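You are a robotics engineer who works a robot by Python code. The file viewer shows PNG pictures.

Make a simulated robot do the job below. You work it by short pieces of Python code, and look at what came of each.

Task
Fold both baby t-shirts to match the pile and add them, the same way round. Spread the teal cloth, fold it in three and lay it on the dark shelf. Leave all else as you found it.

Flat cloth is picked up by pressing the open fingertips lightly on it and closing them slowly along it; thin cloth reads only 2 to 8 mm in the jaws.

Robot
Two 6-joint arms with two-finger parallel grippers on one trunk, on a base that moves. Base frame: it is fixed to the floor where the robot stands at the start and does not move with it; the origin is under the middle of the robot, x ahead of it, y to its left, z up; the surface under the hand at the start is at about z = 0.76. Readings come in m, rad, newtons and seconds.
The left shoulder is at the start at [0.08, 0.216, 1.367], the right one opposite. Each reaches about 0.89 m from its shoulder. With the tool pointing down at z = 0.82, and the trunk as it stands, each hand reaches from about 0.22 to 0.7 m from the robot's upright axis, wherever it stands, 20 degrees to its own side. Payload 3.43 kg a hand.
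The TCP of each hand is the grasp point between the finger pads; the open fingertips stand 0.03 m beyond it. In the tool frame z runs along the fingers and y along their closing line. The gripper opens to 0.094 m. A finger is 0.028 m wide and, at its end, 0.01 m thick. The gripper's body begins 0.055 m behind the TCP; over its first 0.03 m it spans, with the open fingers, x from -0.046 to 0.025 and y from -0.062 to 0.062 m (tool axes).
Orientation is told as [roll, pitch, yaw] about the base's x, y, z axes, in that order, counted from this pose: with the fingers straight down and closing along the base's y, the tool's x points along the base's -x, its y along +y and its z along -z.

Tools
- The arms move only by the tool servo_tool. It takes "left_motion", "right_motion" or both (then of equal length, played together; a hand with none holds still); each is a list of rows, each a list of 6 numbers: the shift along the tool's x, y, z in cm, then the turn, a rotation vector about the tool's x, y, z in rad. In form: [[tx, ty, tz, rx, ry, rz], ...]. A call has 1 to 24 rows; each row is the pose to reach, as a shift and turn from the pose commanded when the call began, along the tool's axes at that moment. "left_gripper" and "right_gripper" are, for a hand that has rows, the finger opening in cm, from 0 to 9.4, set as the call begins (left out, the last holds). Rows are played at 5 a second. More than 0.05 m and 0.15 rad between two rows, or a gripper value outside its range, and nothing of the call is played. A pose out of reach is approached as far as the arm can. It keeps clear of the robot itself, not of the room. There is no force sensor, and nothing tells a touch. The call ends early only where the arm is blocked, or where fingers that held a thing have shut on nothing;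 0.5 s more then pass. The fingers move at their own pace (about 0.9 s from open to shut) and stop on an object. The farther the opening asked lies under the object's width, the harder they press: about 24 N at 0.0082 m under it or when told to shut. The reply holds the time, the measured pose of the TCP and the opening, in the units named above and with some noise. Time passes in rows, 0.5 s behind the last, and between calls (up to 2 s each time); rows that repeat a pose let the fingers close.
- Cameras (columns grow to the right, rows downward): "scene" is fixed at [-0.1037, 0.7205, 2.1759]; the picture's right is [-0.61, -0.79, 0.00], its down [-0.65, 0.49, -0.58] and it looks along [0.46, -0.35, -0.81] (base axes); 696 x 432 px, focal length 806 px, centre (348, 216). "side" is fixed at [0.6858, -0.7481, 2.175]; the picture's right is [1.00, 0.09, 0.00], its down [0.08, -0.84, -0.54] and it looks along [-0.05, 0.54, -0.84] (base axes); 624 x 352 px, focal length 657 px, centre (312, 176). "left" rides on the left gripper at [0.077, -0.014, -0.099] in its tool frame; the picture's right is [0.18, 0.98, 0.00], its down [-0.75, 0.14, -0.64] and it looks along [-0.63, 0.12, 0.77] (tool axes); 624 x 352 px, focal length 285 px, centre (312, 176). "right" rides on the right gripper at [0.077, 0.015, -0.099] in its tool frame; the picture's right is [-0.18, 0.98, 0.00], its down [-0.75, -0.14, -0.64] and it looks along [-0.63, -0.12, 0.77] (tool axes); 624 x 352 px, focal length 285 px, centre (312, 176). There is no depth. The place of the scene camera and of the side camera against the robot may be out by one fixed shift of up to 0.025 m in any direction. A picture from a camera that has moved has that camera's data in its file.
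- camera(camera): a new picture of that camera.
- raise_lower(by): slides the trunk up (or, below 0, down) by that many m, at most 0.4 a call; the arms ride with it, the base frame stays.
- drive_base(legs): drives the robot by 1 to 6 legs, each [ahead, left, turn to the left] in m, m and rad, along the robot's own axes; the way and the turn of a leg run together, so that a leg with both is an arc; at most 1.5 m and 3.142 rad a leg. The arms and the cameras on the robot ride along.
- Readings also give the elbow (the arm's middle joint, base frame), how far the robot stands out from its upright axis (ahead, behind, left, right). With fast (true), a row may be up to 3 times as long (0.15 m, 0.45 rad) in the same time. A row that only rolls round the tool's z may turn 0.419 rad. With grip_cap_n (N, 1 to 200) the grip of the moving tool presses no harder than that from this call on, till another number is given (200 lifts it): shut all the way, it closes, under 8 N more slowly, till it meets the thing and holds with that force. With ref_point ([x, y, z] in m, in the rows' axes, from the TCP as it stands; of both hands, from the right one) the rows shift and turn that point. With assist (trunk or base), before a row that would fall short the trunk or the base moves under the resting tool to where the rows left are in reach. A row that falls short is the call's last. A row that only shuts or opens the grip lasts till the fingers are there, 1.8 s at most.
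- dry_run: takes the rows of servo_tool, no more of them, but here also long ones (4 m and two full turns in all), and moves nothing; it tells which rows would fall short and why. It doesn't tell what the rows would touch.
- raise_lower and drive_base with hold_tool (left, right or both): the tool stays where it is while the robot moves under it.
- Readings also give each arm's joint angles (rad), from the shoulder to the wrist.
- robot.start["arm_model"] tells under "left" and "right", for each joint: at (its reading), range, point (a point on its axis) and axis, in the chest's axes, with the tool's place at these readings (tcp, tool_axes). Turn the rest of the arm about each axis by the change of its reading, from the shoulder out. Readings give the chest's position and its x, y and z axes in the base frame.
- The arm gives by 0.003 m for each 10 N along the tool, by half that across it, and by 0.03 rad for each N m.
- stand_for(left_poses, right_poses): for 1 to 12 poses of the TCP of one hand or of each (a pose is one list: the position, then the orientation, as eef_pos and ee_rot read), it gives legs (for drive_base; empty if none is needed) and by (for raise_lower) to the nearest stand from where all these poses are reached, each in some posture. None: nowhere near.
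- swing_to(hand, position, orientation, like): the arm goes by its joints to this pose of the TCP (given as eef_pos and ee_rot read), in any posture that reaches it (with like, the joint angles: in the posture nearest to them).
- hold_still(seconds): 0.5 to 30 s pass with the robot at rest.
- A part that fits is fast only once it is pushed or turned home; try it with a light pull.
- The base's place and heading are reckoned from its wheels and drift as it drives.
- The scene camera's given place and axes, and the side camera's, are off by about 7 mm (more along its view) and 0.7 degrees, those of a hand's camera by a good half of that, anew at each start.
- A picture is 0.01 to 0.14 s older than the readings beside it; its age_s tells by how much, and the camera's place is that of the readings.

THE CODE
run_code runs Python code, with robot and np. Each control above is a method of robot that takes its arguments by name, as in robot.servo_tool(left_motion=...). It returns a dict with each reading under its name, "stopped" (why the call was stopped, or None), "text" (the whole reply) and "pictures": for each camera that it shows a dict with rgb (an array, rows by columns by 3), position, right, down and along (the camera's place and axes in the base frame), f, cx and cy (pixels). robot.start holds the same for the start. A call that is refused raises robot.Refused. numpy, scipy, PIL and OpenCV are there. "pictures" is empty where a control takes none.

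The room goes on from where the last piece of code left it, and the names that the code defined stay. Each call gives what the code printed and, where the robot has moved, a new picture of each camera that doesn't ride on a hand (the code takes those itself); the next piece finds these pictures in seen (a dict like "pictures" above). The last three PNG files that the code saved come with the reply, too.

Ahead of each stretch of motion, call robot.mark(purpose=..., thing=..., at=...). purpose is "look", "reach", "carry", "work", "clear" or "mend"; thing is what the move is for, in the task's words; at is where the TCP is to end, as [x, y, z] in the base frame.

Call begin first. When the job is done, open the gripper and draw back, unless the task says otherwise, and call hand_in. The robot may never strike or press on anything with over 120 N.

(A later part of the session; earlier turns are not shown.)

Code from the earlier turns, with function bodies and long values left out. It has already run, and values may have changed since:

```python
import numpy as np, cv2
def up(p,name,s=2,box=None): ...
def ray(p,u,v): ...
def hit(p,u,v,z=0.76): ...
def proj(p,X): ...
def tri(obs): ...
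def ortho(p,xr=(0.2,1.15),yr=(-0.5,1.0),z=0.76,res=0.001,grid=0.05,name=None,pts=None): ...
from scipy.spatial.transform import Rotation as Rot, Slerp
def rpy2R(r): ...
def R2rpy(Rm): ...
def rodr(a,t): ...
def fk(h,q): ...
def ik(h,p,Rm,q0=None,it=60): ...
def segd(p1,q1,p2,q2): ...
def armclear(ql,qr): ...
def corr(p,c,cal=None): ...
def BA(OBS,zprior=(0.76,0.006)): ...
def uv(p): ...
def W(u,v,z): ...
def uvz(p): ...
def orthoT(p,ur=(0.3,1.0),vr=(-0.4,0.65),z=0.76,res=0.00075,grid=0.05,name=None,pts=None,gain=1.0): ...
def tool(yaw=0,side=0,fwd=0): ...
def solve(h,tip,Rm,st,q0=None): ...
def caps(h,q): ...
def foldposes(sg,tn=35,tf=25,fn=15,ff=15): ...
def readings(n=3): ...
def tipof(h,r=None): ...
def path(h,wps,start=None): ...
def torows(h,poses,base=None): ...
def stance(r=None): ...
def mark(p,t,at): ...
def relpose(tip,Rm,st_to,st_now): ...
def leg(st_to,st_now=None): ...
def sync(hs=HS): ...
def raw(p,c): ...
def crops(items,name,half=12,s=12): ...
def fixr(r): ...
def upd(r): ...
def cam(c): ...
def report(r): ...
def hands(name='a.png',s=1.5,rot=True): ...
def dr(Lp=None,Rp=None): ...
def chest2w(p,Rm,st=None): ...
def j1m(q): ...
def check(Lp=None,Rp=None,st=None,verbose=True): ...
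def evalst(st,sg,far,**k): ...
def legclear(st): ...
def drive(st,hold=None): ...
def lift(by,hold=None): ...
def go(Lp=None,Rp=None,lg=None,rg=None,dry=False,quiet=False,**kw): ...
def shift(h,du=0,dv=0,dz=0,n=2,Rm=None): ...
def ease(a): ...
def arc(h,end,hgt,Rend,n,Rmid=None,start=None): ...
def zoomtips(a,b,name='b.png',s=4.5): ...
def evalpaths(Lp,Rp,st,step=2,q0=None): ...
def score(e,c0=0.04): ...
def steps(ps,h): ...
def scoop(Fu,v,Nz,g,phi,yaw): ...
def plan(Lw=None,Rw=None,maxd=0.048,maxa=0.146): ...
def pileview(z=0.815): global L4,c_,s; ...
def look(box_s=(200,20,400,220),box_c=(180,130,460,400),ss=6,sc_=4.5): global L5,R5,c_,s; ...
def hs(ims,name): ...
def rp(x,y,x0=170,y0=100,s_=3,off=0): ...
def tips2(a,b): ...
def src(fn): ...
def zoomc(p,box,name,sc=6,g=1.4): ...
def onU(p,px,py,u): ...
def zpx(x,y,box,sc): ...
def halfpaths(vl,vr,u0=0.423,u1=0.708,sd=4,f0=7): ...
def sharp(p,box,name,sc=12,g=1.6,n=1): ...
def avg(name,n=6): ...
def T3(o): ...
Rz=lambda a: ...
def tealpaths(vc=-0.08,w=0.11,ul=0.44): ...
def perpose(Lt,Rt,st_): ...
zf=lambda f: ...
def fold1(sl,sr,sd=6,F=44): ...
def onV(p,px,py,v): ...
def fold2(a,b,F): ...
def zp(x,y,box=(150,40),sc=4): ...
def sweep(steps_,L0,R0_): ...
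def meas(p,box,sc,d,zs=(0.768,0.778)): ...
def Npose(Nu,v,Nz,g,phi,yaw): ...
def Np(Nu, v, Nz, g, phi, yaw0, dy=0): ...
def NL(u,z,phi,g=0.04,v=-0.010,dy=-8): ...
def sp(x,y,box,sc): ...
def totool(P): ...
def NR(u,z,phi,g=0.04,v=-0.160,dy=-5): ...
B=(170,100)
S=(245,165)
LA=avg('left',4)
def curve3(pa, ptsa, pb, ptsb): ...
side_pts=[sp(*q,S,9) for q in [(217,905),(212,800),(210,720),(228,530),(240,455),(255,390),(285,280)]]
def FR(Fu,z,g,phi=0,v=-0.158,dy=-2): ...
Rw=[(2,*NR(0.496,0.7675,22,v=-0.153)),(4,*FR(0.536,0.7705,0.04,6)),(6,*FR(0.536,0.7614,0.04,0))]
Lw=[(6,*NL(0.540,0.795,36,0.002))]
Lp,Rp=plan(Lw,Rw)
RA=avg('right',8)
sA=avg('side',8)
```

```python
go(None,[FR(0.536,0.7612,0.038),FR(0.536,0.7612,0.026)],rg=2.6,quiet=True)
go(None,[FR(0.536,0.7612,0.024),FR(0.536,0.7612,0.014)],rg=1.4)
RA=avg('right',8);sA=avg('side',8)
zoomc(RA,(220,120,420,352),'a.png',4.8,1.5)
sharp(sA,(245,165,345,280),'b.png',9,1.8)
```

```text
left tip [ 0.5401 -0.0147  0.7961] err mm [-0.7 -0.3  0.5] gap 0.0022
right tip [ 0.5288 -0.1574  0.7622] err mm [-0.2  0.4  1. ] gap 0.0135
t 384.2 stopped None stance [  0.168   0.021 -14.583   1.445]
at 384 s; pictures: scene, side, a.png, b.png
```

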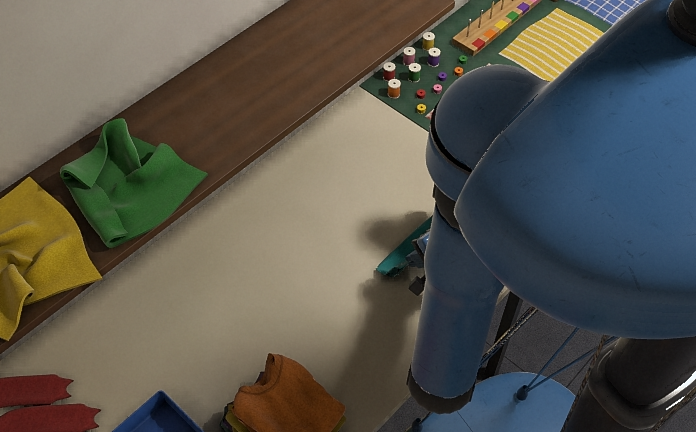

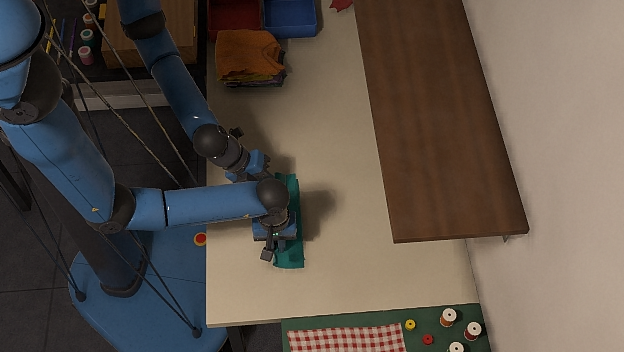

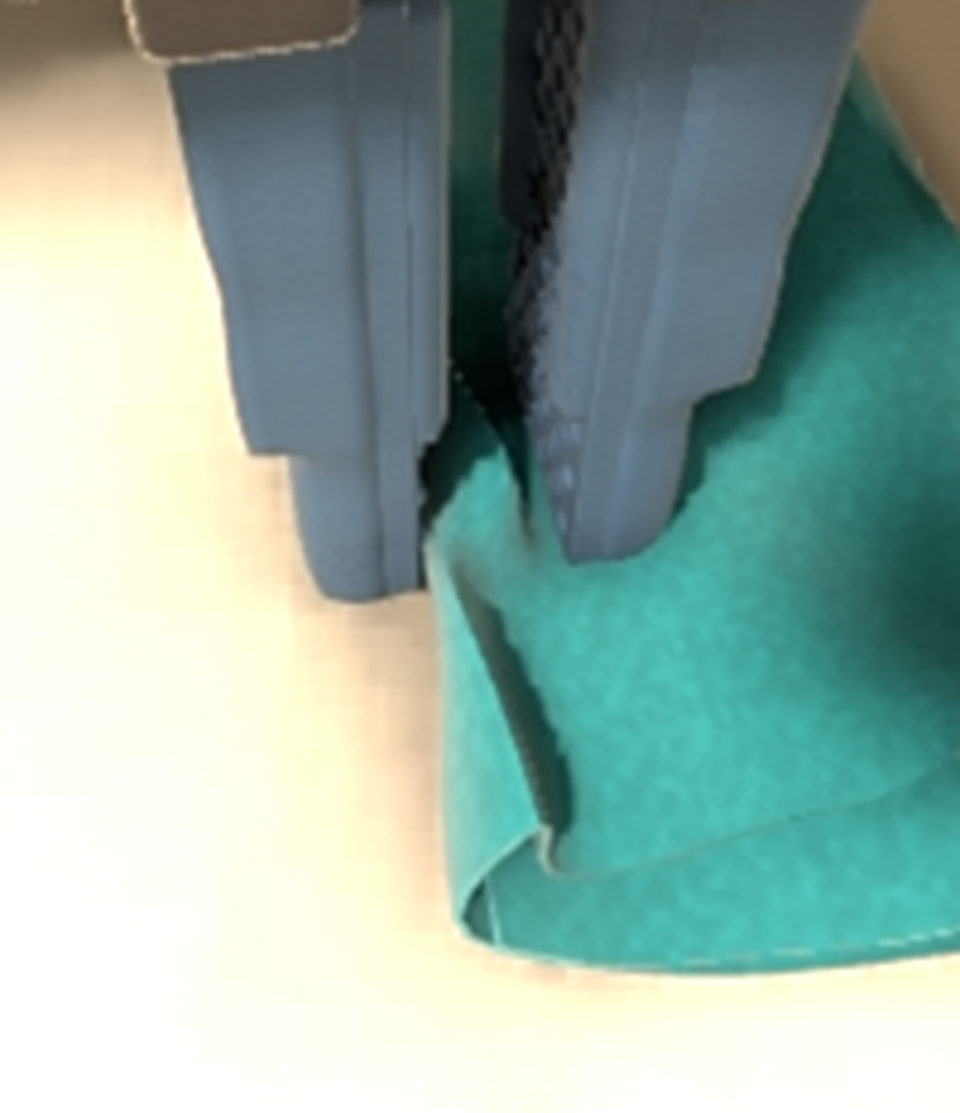

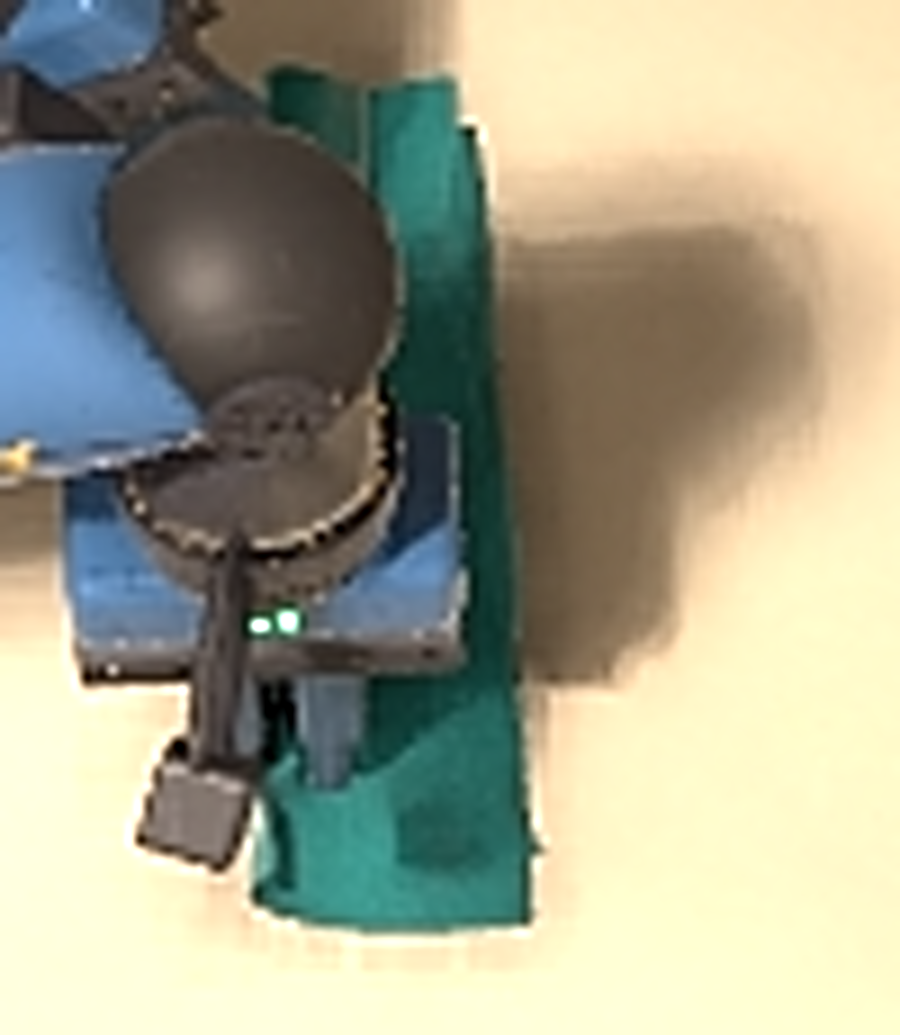

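```python
go(None,[FR(0.536,0.7616,0.012),FR(0.5355,0.7622,0.003)],rg=0)
RA=avg('right',8);sA=avg('side',8)
zoomc(RA,(250,150,400,352),'a.png',5.5,1.5)
sharp(sA,(245,165,345,280),'b.png',9,1.8)
```

```text
left tip [ 0.5395 -0.0144  0.7963] err mm [-1.3  0.1  0.7] gap 0.0022
right tip [ 0.5349 -0.1572  0.766 ] err mm [0.9 0.7 3.8] gap 0.0035
t 385.3 stopped None stance [  0.167   0.021 -14.577   1.445]
at 386 s; pictures: scene, side, a.png, b.png
```

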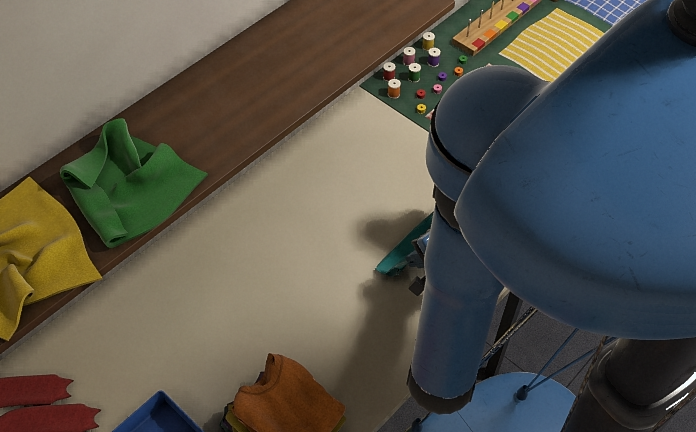

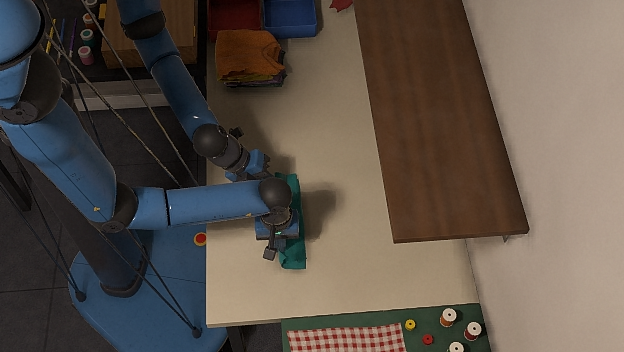

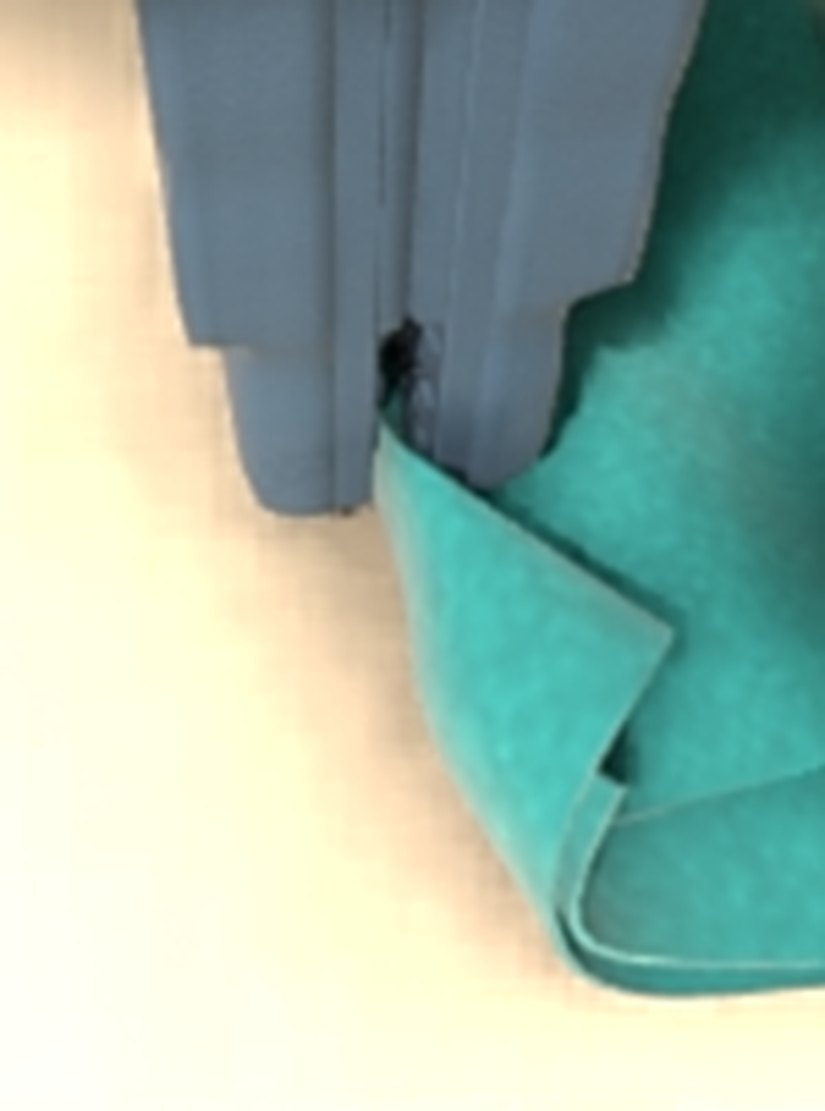

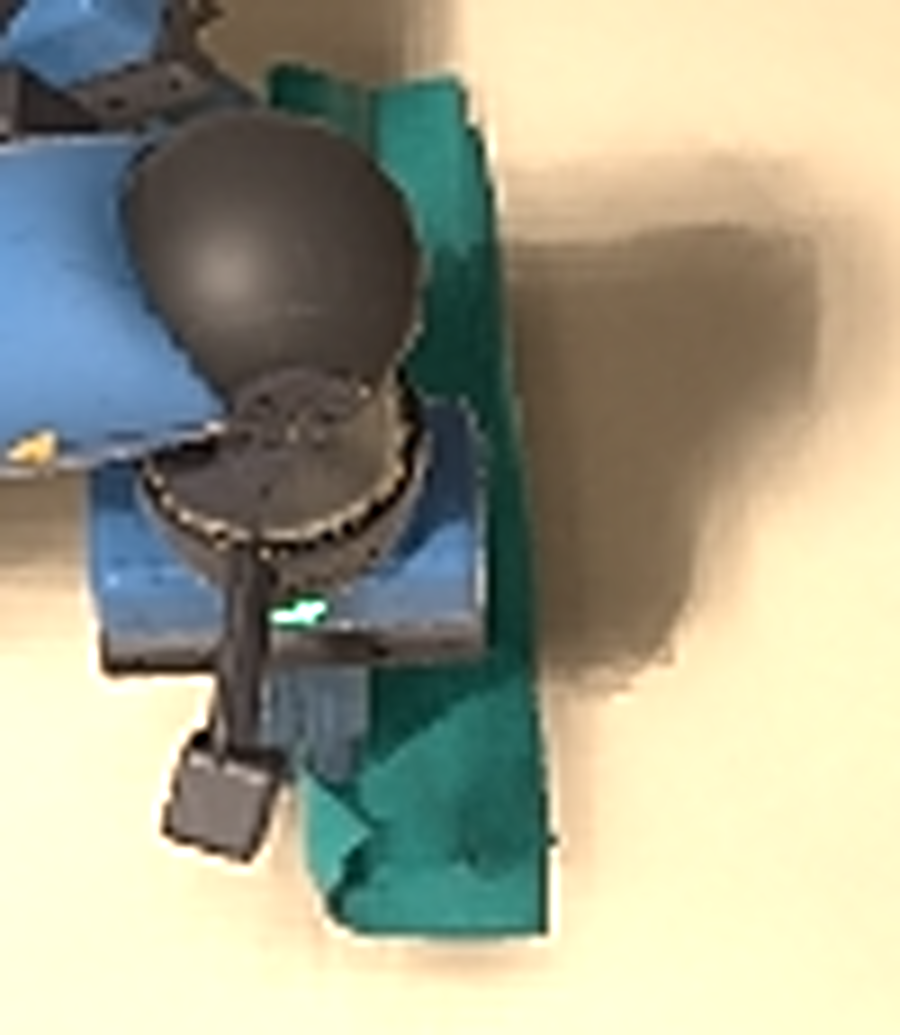

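```python
Lw=[(3,W(0.539,-0.0145,0.797),Rz(-6)@tool(-90,0,36)),(8,W(0.545,-0.014,0.835),Rz(-2)@tool(-90,0,36))]
Rw=[(1,W(0.534,-0.1575,0.771),Rz(-2)@tool(90,0,5)),(4,W(0.531,-0.158,0.795),Rz(-2)@tool(90,0,24)),(8,W(0.540,-0.158,0.831),Rz(-2)@tool(90,0,36))]
print(np.allclose(Rz(-8)@tool(-90,0,36),tipof('left')[1]))
Lp,Rp=plan(Lw,Rw)
print(evalpaths(Lp,Rp,stance(),1))
mark('carry','teal cloth',Rp[-1][0])
go(Lp,Rp)
RA=avg('right',6);sA=avg('side',6);LA=avg('left',6)
zoomc(RA,(230,150,400,352),'a.png',5,1.5)
sharp(sA,(245,155,345,280),'b.png',8,1.8)
zoomc(LA,(220,150,400,352),'c.png',5,2.0)
```

```text
True
(0.048, 0.188, 1.5, 1.359, 0.213)
left tip [ 0.5442 -0.014   0.8354] err mm [-0.8 -0.   0.4] gap 0.0022
right tip [ 0.5392 -0.1576  0.8311] err mm [-0.8  0.4  0.1] gap 0.0022
t 387.5 stopped None stance [  0.168   0.021 -14.583   1.445]
at 388 s; pictures: scene, side, a.png, b.png, c.png
```

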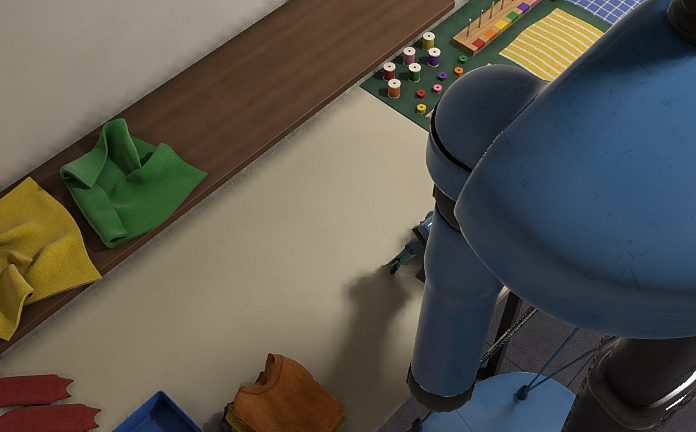

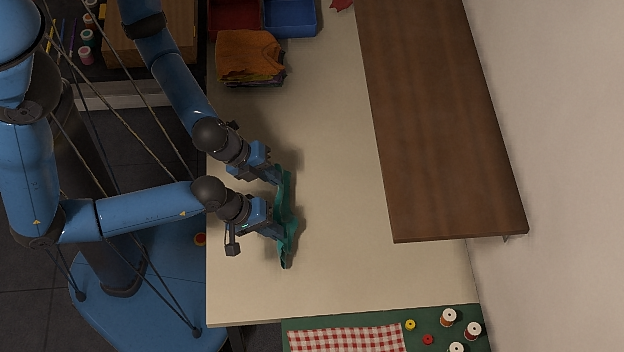

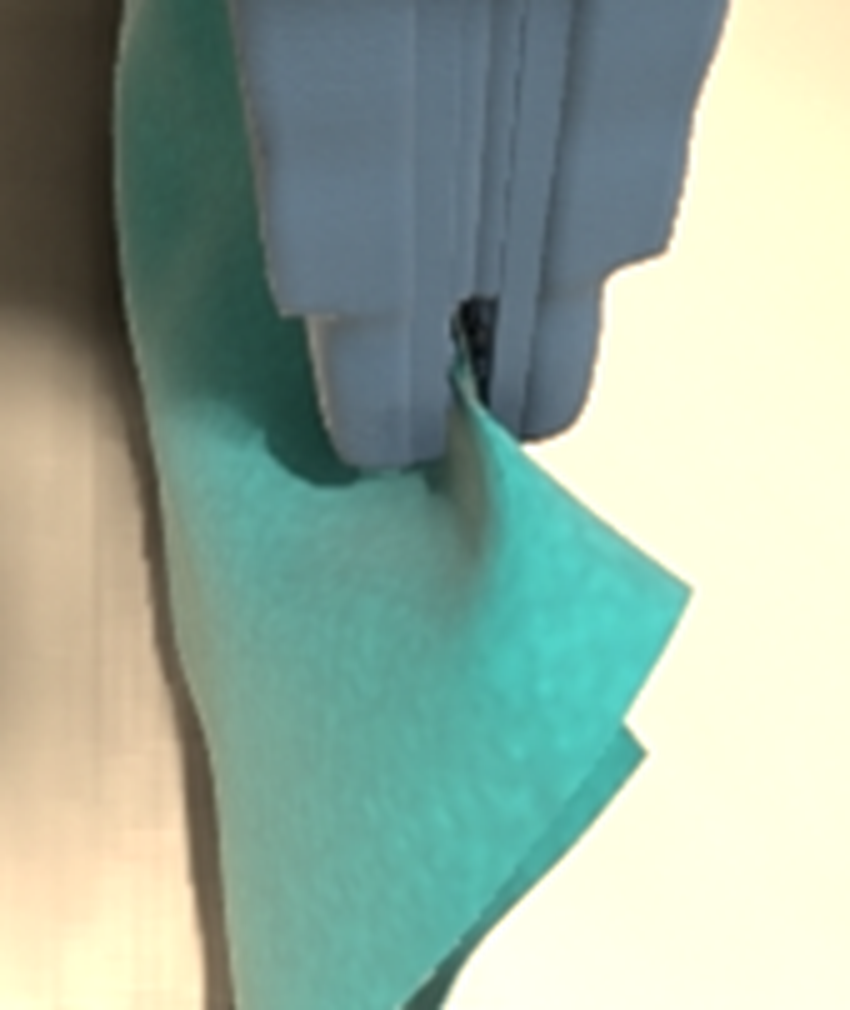

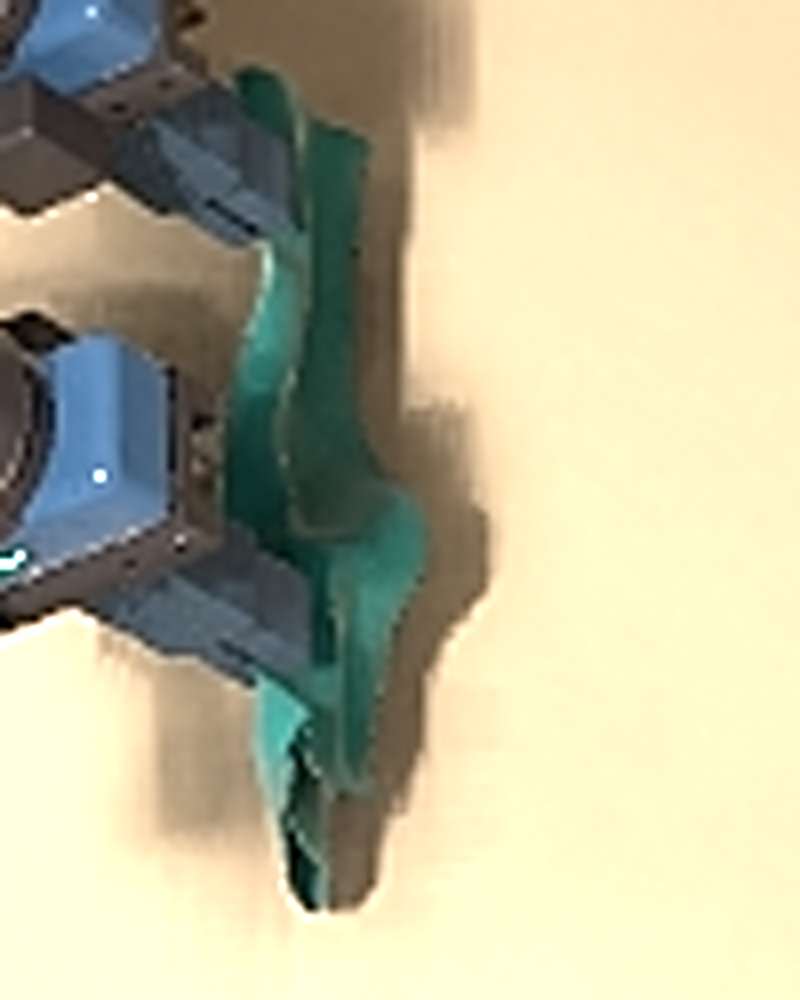

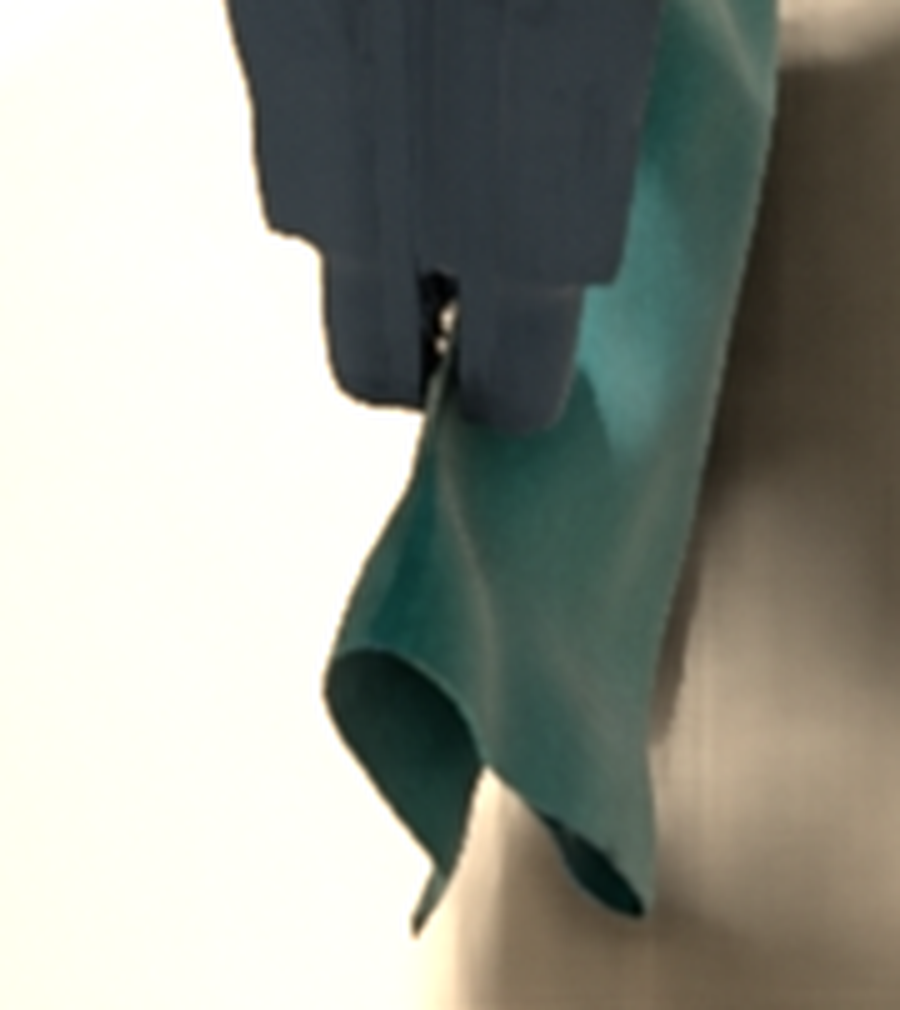

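```python
st=stance()
def both(u,z,phi,vc=-0.086,half=0.072,dy=0):
    Q=Rz(dy);c=W(u,vc,z);d=Q@W(0,half,0)
    return (c+d+W(0,0,0.002),Q@tool(-90,0,phi)),(c-d-W(0,0,0.002),Q@tool(90,0,phi))
def bplan(wp):
    Lw=[(k,*both(*a)[0]) for k,*a in wp];Rw=[(k,*both(*a)[1]) for k,*a in wp]
    return plan(Lw,Rw)
for zc in (1.445,1.505):
    for (u,z,phi) in ((0.60,0.95,40),(0.63,1.05,45),(0.65,1.15,50),(0.66,1.22,55),(0.68,1.24,55),(0.72,1.25,50),(0.80,1.25,48),(0.88,1.225,45),(0.85,1.18,42),(0.81,1.153,40)):
        a,b=both(u,z,phi);print(zc,phi,end=' ');perpose([a],[b],(st[0],st[1],st[2],zc))
```

```text
1.445 40 [ 0.6   -0.014  0.952] L 0.000 el 2.07 j6 -1.43 m 0.32 | R 0.000 el 2.07 j6 -1.14 m 0.60 (0.048, 0.322, 2.069, 1.427, 0.16)
1.445 45 [ 0.63  -0.014  1.052] L 0.000 el 2.26 j6 -1.59 m 0.36 | R 0.000 el 2.25 j6 -1.34 m 0.61 (0.048, 0.363, 2.253, 1.59, 0.131)
1.445 50 [ 0.65  -0.014  1.152] L 0.000 el 2.41 j6 -1.76 m 0.36 | R 0.000 el 2.40 j6 -1.56 m 0.59 (0.048, 0.36, 2.396, 1.764, 0.151)
1.445 55 [ 0.66  -0.014  1.222] L 0.000 el 2.48 j6 -1.85 m 0.28 | R 0.000 el 2.47 j6 -1.68 m 0.52 (0.048, 0.277, 2.473, 1.848, 0.187)
1.445 55 [ 0.68  -0.014  1.242] L 0.000 el 2.46 j6 -1.88 m 0.30 | R 0.000 el 2.43 j6 -1.73 m 0.49 (0.048, 0.301, 2.428, 1.877, 0.182)
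1.445 50 [ 0.72  -0.014  1.252] L 0.000 el 2.36 j6 -1.96 m 0.39 | R 0.000 el 2.27 j6 -1.82 m 0.48 (0.048, 0.389, 2.272, 1.958, 0.163)
1.445 48 [ 0.8   -0.014  1.252] L 0.000 el 2.13 j6 -1.87 m 0.51 | R 0.000 el 1.97 j6 -1.71 m 0.47 (0.048, 0.466, 1.969, 1.869, 0.124)
1.445 45 [ 0.88  -0.014  1.227] L 0.000 el 1.83 j6 -1.72 m 0.59 | R 0.000 el 1.60 j6 -1.54 m 0.47 (0.048, 0.467, 1.596, 1.721, 0.097)
1.445 42 [ 0.85  -0.014  1.182] L 0.000 el 1.89 j6 -1.73 m 0.59 | R 0.000 el 1.67 j6 -1.56 m 0.47 (0.048, 0.474, 1.667, 1.725, 0.057)
1.445 40 [ 0.81  -0.014  1.155] L 0.000 el 1.98 j6 -1.76 m 0.58 | R 0.000 el 1.79 j6 -1.60 m 0.49 (0.048, 0.491, 1.789, 1.759, 0.041)
1.505 40 [ 0.6   -0.014  0.952] L 0.000 el 1.89 j6 -1.27 m 0.32 | R 0.000 el 1.89 j6 -0.95 m 0.60 (0.048, 0.322, 1.889, 1.268, 0.16)
1.505 45 [ 0.63  -0.014  1.052] L 0.000 el 2.12 j6 -1.42 m 0.37 | R 0.000 el 2.11 j6 -1.14 m 0.61 (0.048, 0.365, 2.108, 1.423, 0.131)
1.505 50 [ 0.65  -0.014  1.152] L 0.000 el 2.31 j6 -1.59 m 0.38 | R 0.000 el 2.29 j6 -1.34 m 0.61 (0.048, 0.38, 2.29, 1.588, 0.151)
1.505 55 [ 0.66  -0.014  1.222] L 0.000 el 2.41 j6 -1.67 m 0.36 | R 0.000 el 2.39 j6 -1.45 m 0.60 (0.048, 0.363, 2.394, 1.675, 0.187)
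1.505 55 [ 0.68  -0.014  1.242] L 0.000 el 2.40 j6 -1.70 m 0.38 | R 0.000 el 2.36 j6 -1.51 m 0.56 (0.048, 0.375, 2.364, 1.704, 0.182)
1.505 50 [ 0.72  -0.014  1.252] L 0.000 el 2.31 j6 -1.79 m 0.43 | R 0.000 el 2.23 j6 -1.63 m 0.51 (0.048, 0.429, 2.228, 1.789, 0.163)
1.505 48 [ 0.8   -0.014  1.252] L 0.000 el 2.09 j6 -1.72 m 0.54 | R 0.000 el 1.93 j6 -1.56 m 0.50 (0.048, 0.495, 1.932, 1.717, 0.124)
1.505 45 [ 0.88  -0.014  1.227] L 0.000 el 1.79 j6 -1.58 m 0.61 | R 0.000 el 1.55 j6 -1.40 m 0.48 (0.048, 0.476, 1.551, 1.583, 0.097)
1.505 42 [ 0.85  -0.014  1.182] L 0.000 el 1.82 j6 -1.58 m 0.61 | R 0.000 el 1.60 j6 -1.41 m 0.49 (0.048, 0.492, 1.603, 1.575, 0.057)
1.505 40 [ 0.81  -0.014  1.155] L 0.000 el 1.90 j6 -1.60 m 0.60 | R 0.000 el 1.71 j6 -1.45 m 0.51 (0.048, 0.512, 1.714, 1.599, 0.041)
at 388 s; pictures: none, as the robot has not moved
```

```python
Lp,Rp=bplan([(4,0.595,0.93,39,-0.086,0.072,-1),(8,0.640,1.07,45),(12,0.665,1.19,52),(15,0.725,1.252,52),(18,0.82,1.252,48),(21,0.878,1.232,45)])
print(len(Lp),evalpaths(Lp,Rp,stance(),1))
print([np.round(uvz(p[0])[[0,2]],3).tolist() for p in Lp])
go(Lp,Rp,dry=True)
```

```text
21 (0.048, 0.209, 1.609, 1.918, 0.104)
[[0.551, 0.845], [0.565, 0.869], [0.582, 0.901], [0.596, 0.932], [0.608, 0.964], [0.62, 1.0], [0.631, 1.037], [0.64, 1.072], [0.646, 1.104], [0.652, 1.136], [0.657, 1.166], [0.665, 1.192], [0.679, 1.219], [0.701, 1.243], [0.725, 1.254], [0.755, 1.254], [0.79, 1.254], [0.82, 1.254], [0.846, 1.249], [0.868, 1.239], [0.878, 1.234]]
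every row is in reach
at 388 s; pictures: scene, side
```

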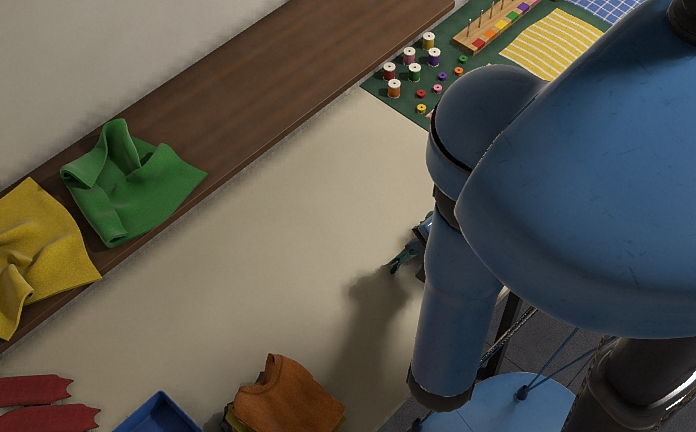

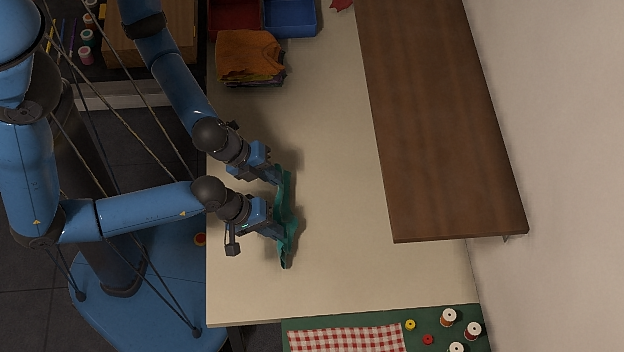

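```python
h_=0.0705
Lp,Rp=bplan([(4,0.595,0.93,39,-0.086,h_,-1),(8,0.640,1.07,45,-0.086,h_),(12,0.665,1.19,52,-0.086,h_),(15,0.725,1.252,52,-0.086,h_),(18,0.82,1.252,48,-0.086,h_),(22,0.878,1.232,45,-0.086,h_)])
mark('carry','teal cloth',Rp[-1][0])
go(Lp,Rp)
RA=avg('right',6);sA=avg('side',6);LA=avg('left',6);cA=avg('scene',6)
up(np.clip(np.hstack([LA['rgb'][::-1,::-1]*1.4,RA['rgb'][::-1,::-1]*1.2]),0,255).astype(np.uint8),'a.png',1.5)
sharp(sA,(390,60,510,200),'b.png',7,1.8)
sharp(cA,(200,0,360,130),'c.png',7,1.6)
```

```text
left tip [ 0.8778 -0.0161  1.2351] err mm [-0.2 -0.6  1.1] gap 0.0022
right tip [ 0.8773 -0.1557  1.2308] err mm [-0.7  0.8  0.8] gap 0.0022
t 393.1 stopped None stance [  0.168   0.021 -14.583   1.445]
at 393 s; pictures: scene, side, a.png, b.png, c.png
```

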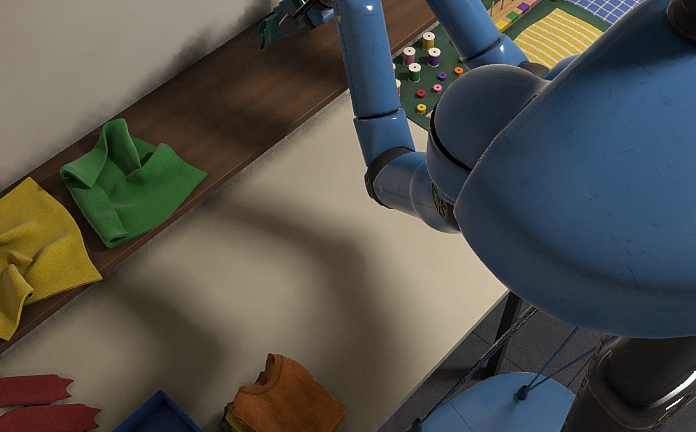

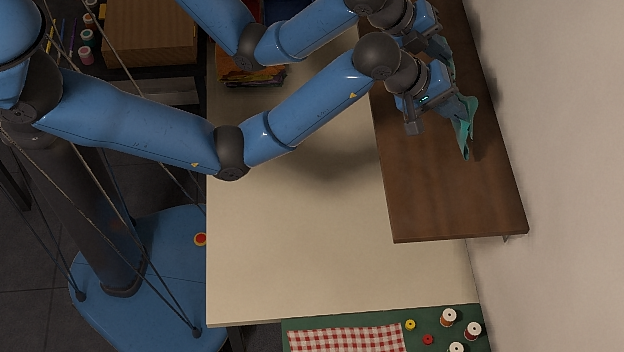

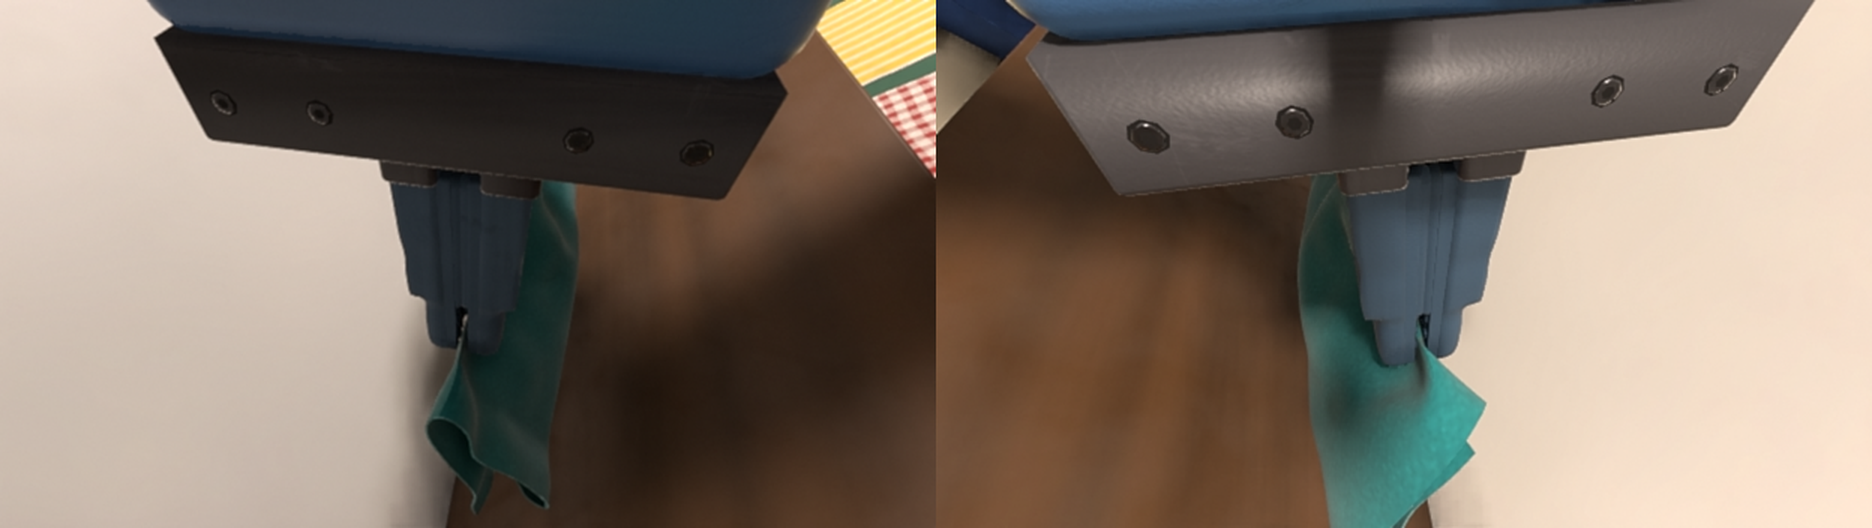

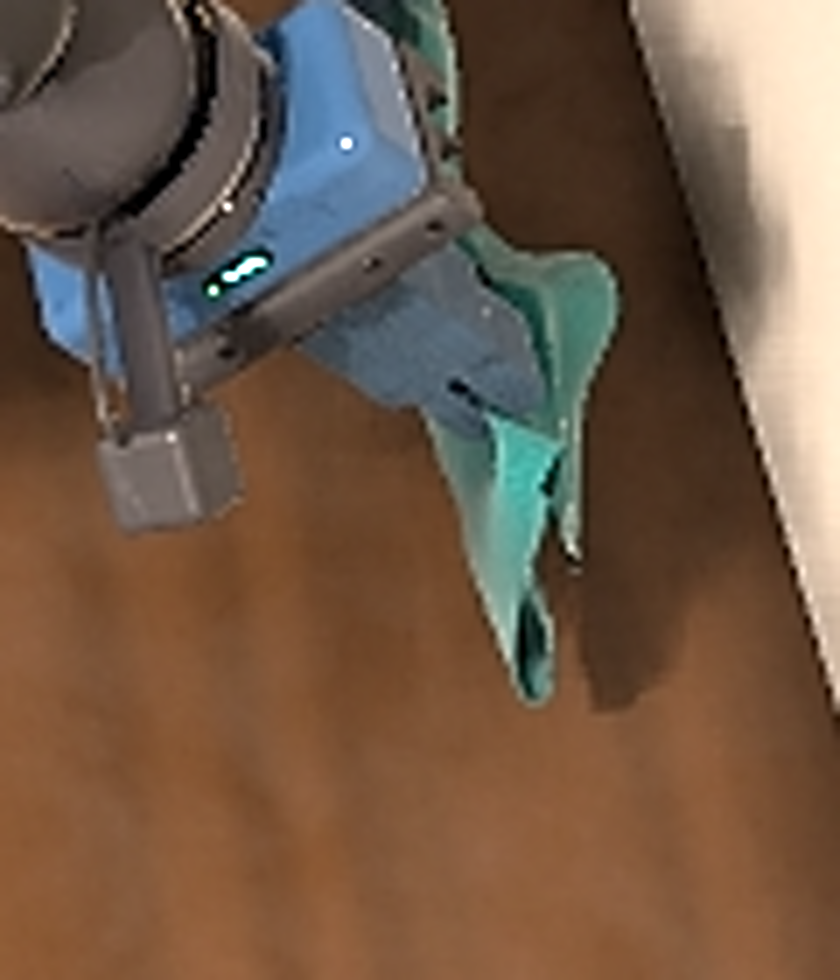

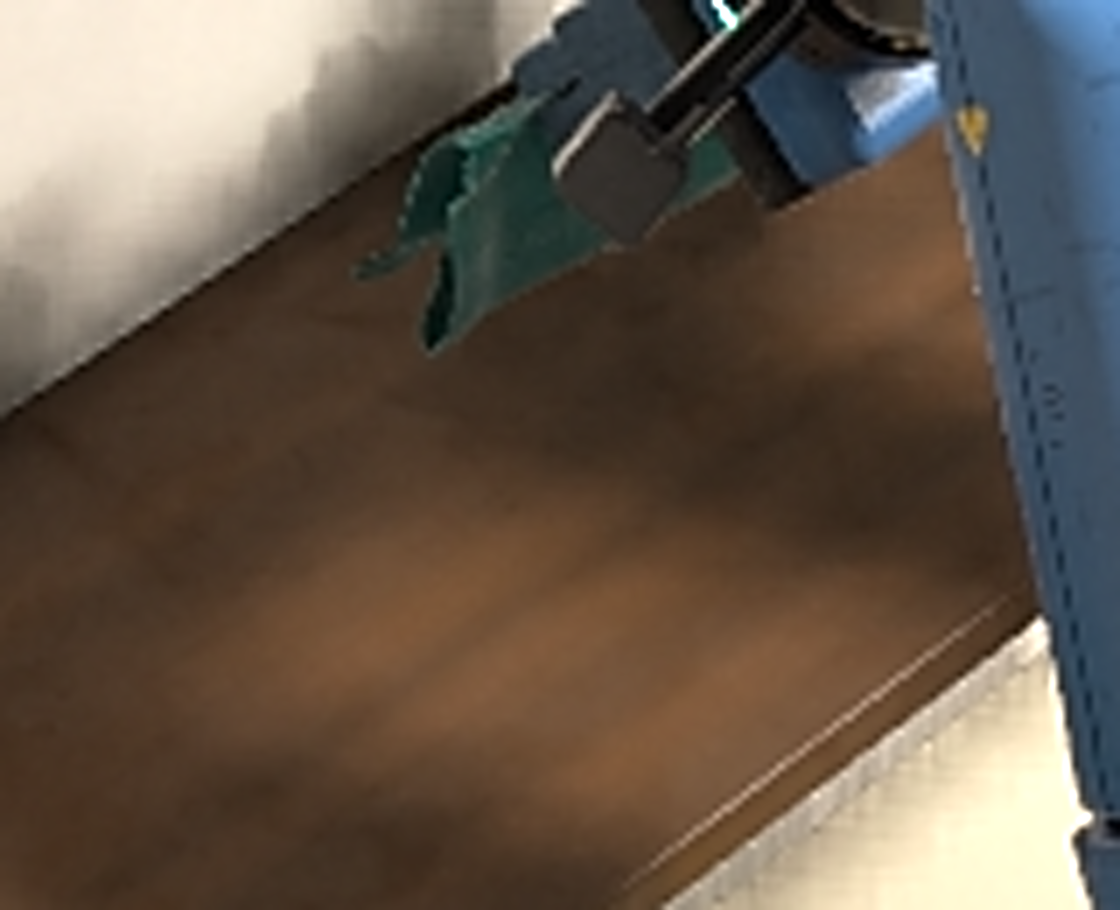

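```python
Lp,Rp=bplan([(3,0.874,1.211,45,-0.086,h_),(6,0.853,1.196,45,-0.086,h_),(9,0.832,1.175,44,-0.086,h_)])
print(evalpaths(Lp,Rp,stance(),1))
mark('carry','teal cloth',Rp[-1][0])
go(Lp,Rp)
def shelfpics():
    global RA,LA,sA,cA
    RA=avg('right',6);sA=avg('side',6);LA=avg('left',6);cA=avg('scene',6)
    a=np.clip(LA['rgb'][::-1,::-1][70:352,150:450]*1.7,0,255);b=np.clip(RA['rgb'][::-1,::-1][70:352,174:474]*1.3,0,255)
    up(np.hstack([a,b]).astype(np.uint8),'a.png',3)
    sharp(sA,(380,50,500,190),'b.png',7,1.8)
    sharp(cA,(220,0,370,120),'c.png',7,1.8)
shelfpics()
```

```text
(0.045, 0.464, 1.609, 1.731, 0.05)
left tip [ 0.8314 -0.0161  1.1779] err mm [-0.6 -0.6  0.9] gap 0.0022
right tip [ 0.8314 -0.1559  1.1736] err mm [-0.6  0.6  0.6] gap 0.0022
t 395.5 stopped None stance [  0.168   0.021 -14.583   1.445]
at 395 s; pictures: scene, side, a.png, b.png, c.png
```

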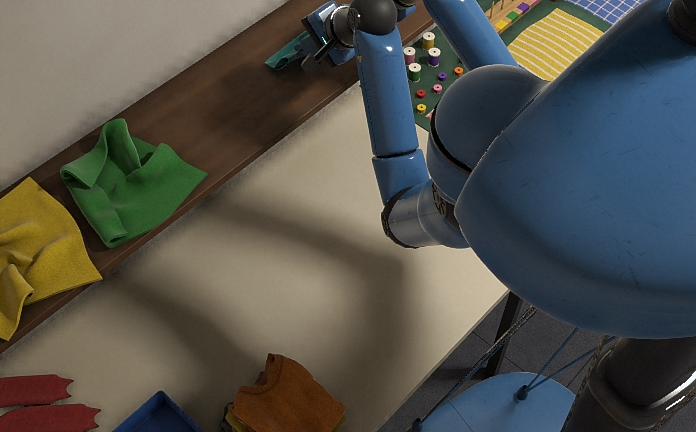

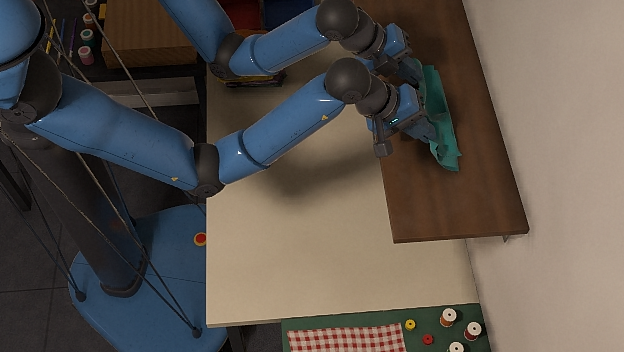

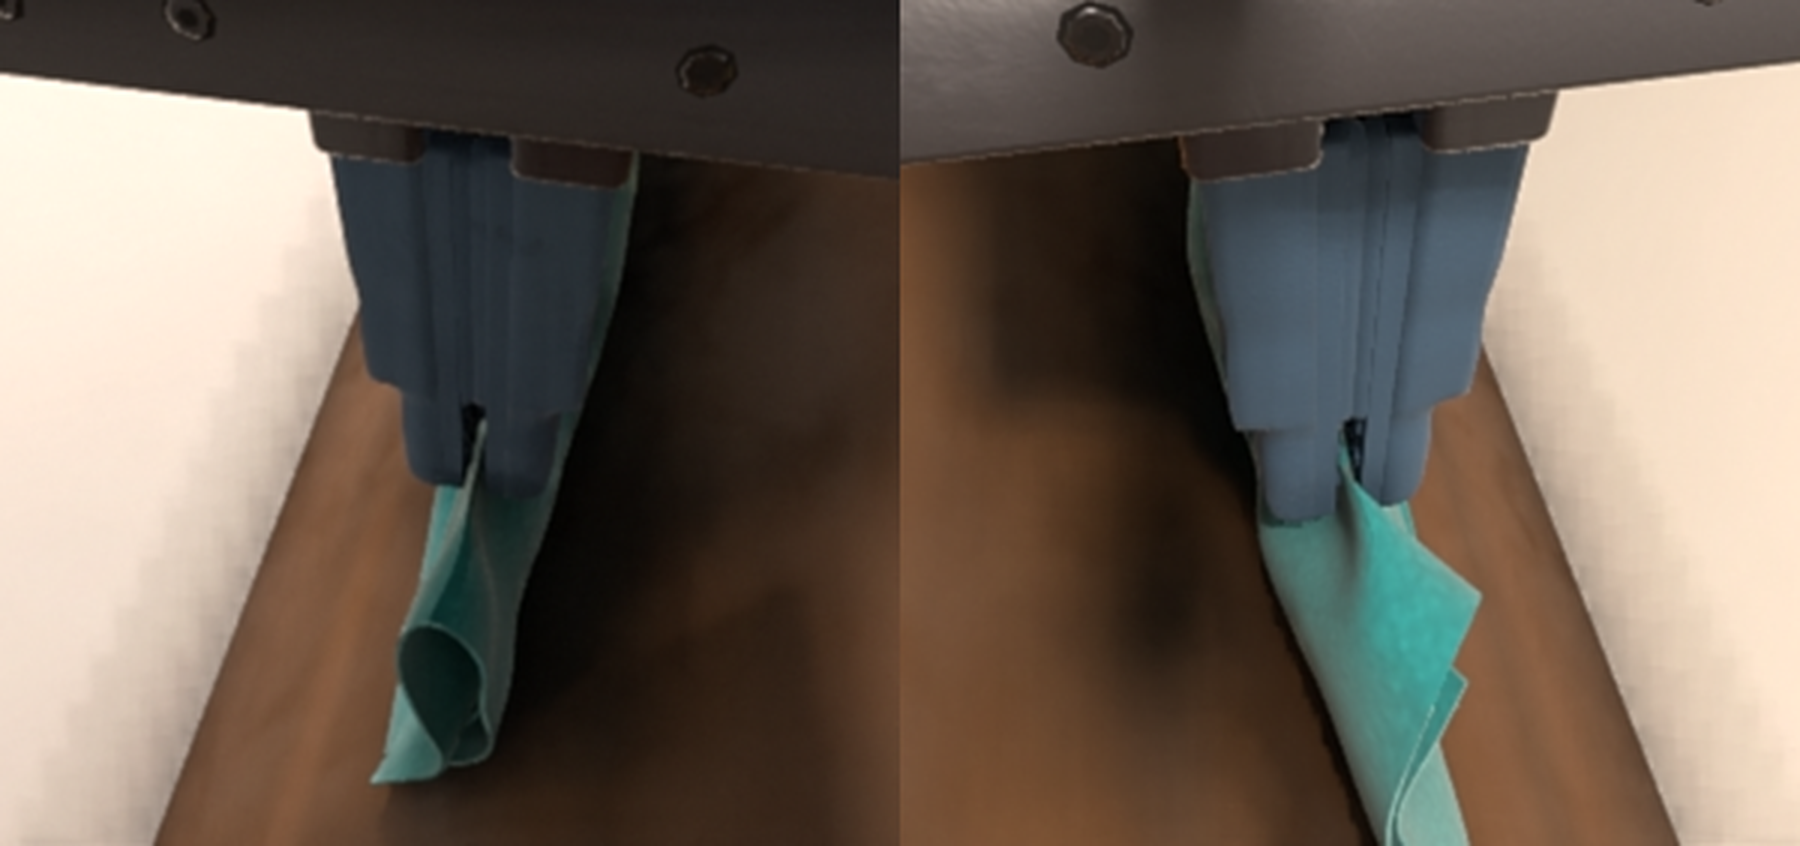

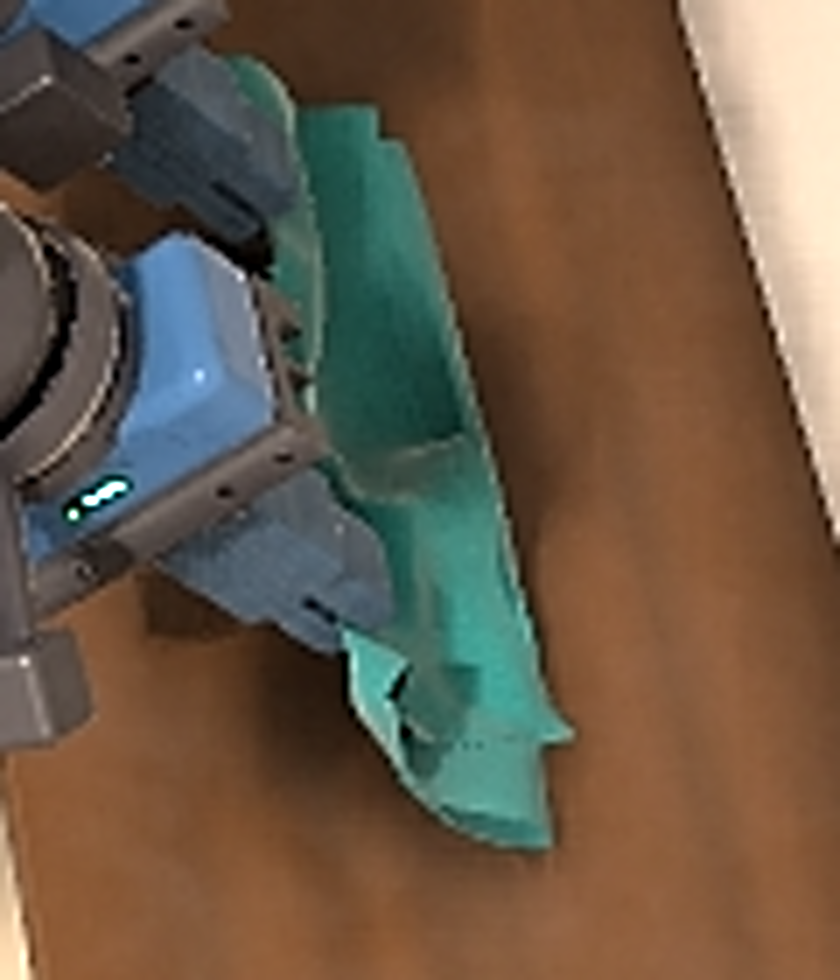

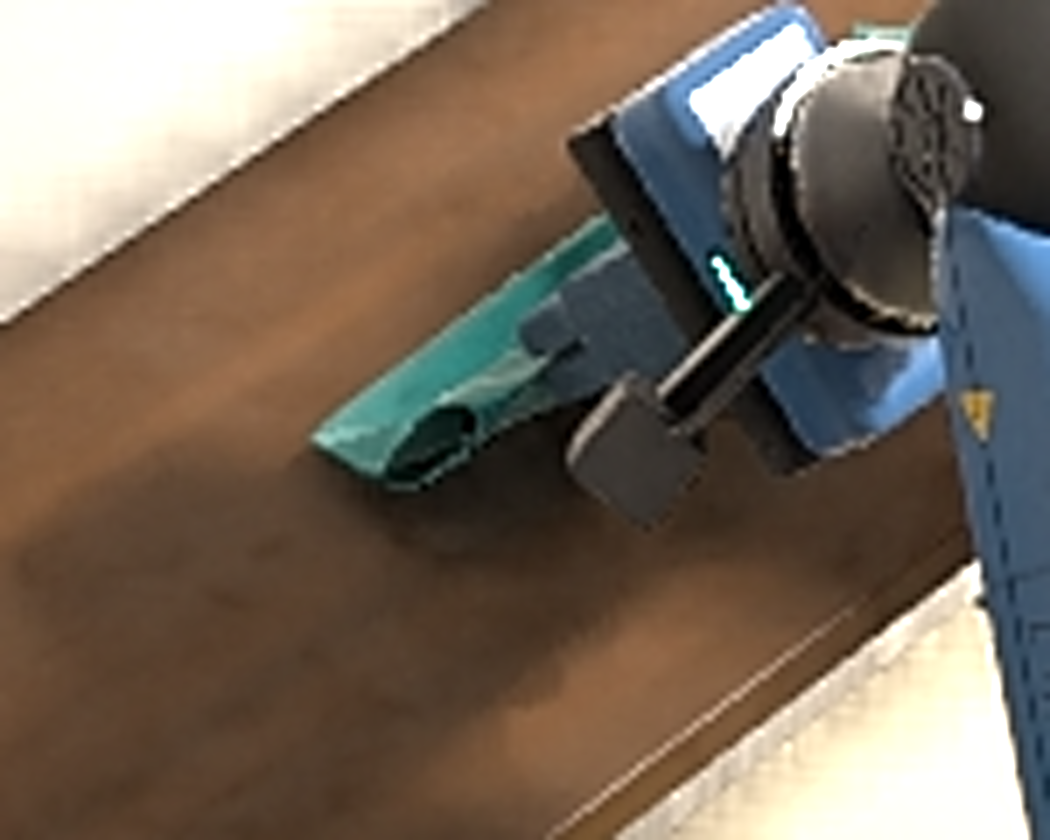

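```python
print('far corner R',uvz(hit(sA,*sp(550,845,(380,50),7),1.146)),'far L',uvz(hit(sA,*sp(402,142,(380,50),7),1.146)))
Lw=[(3,W(0.814,-0.0135,1.163),tool(-90,0,43)),(6,W(0.800,-0.012,1.1545),tool(-90,0,42))]
Rw=[(3,W(0.814,-0.158,1.161),tool(90,0,43)),(6,W(0.800,-0.1595,1.1545),tool(90,0,42))]
Lp,Rp=plan(Lw,Rw)
print(evalpaths(Lp,Rp,stance(),1))
mark('carry','teal cloth',Rp[-1][0])
go(Lp,Rp)
shelfpics()
```

```text
far corner R [ 0.8825 -0.2188  1.146 ] far L [0.8897 0.0276 1.146 ]
(0.046, 0.483, 1.77, 1.736, 0.045)
left tip [ 0.7991 -0.0122  1.1549] err mm [-0.9 -0.2  0.4] gap 0.0022
right tip [ 0.7997 -0.1596  1.1555] err mm [-0.3 -0.1  1. ] gap 0.0022
t 397.2 stopped None stance [  0.168   0.021 -14.583   1.445]
at 397 s; pictures: scene, side, a.png, b.png, c.png
```

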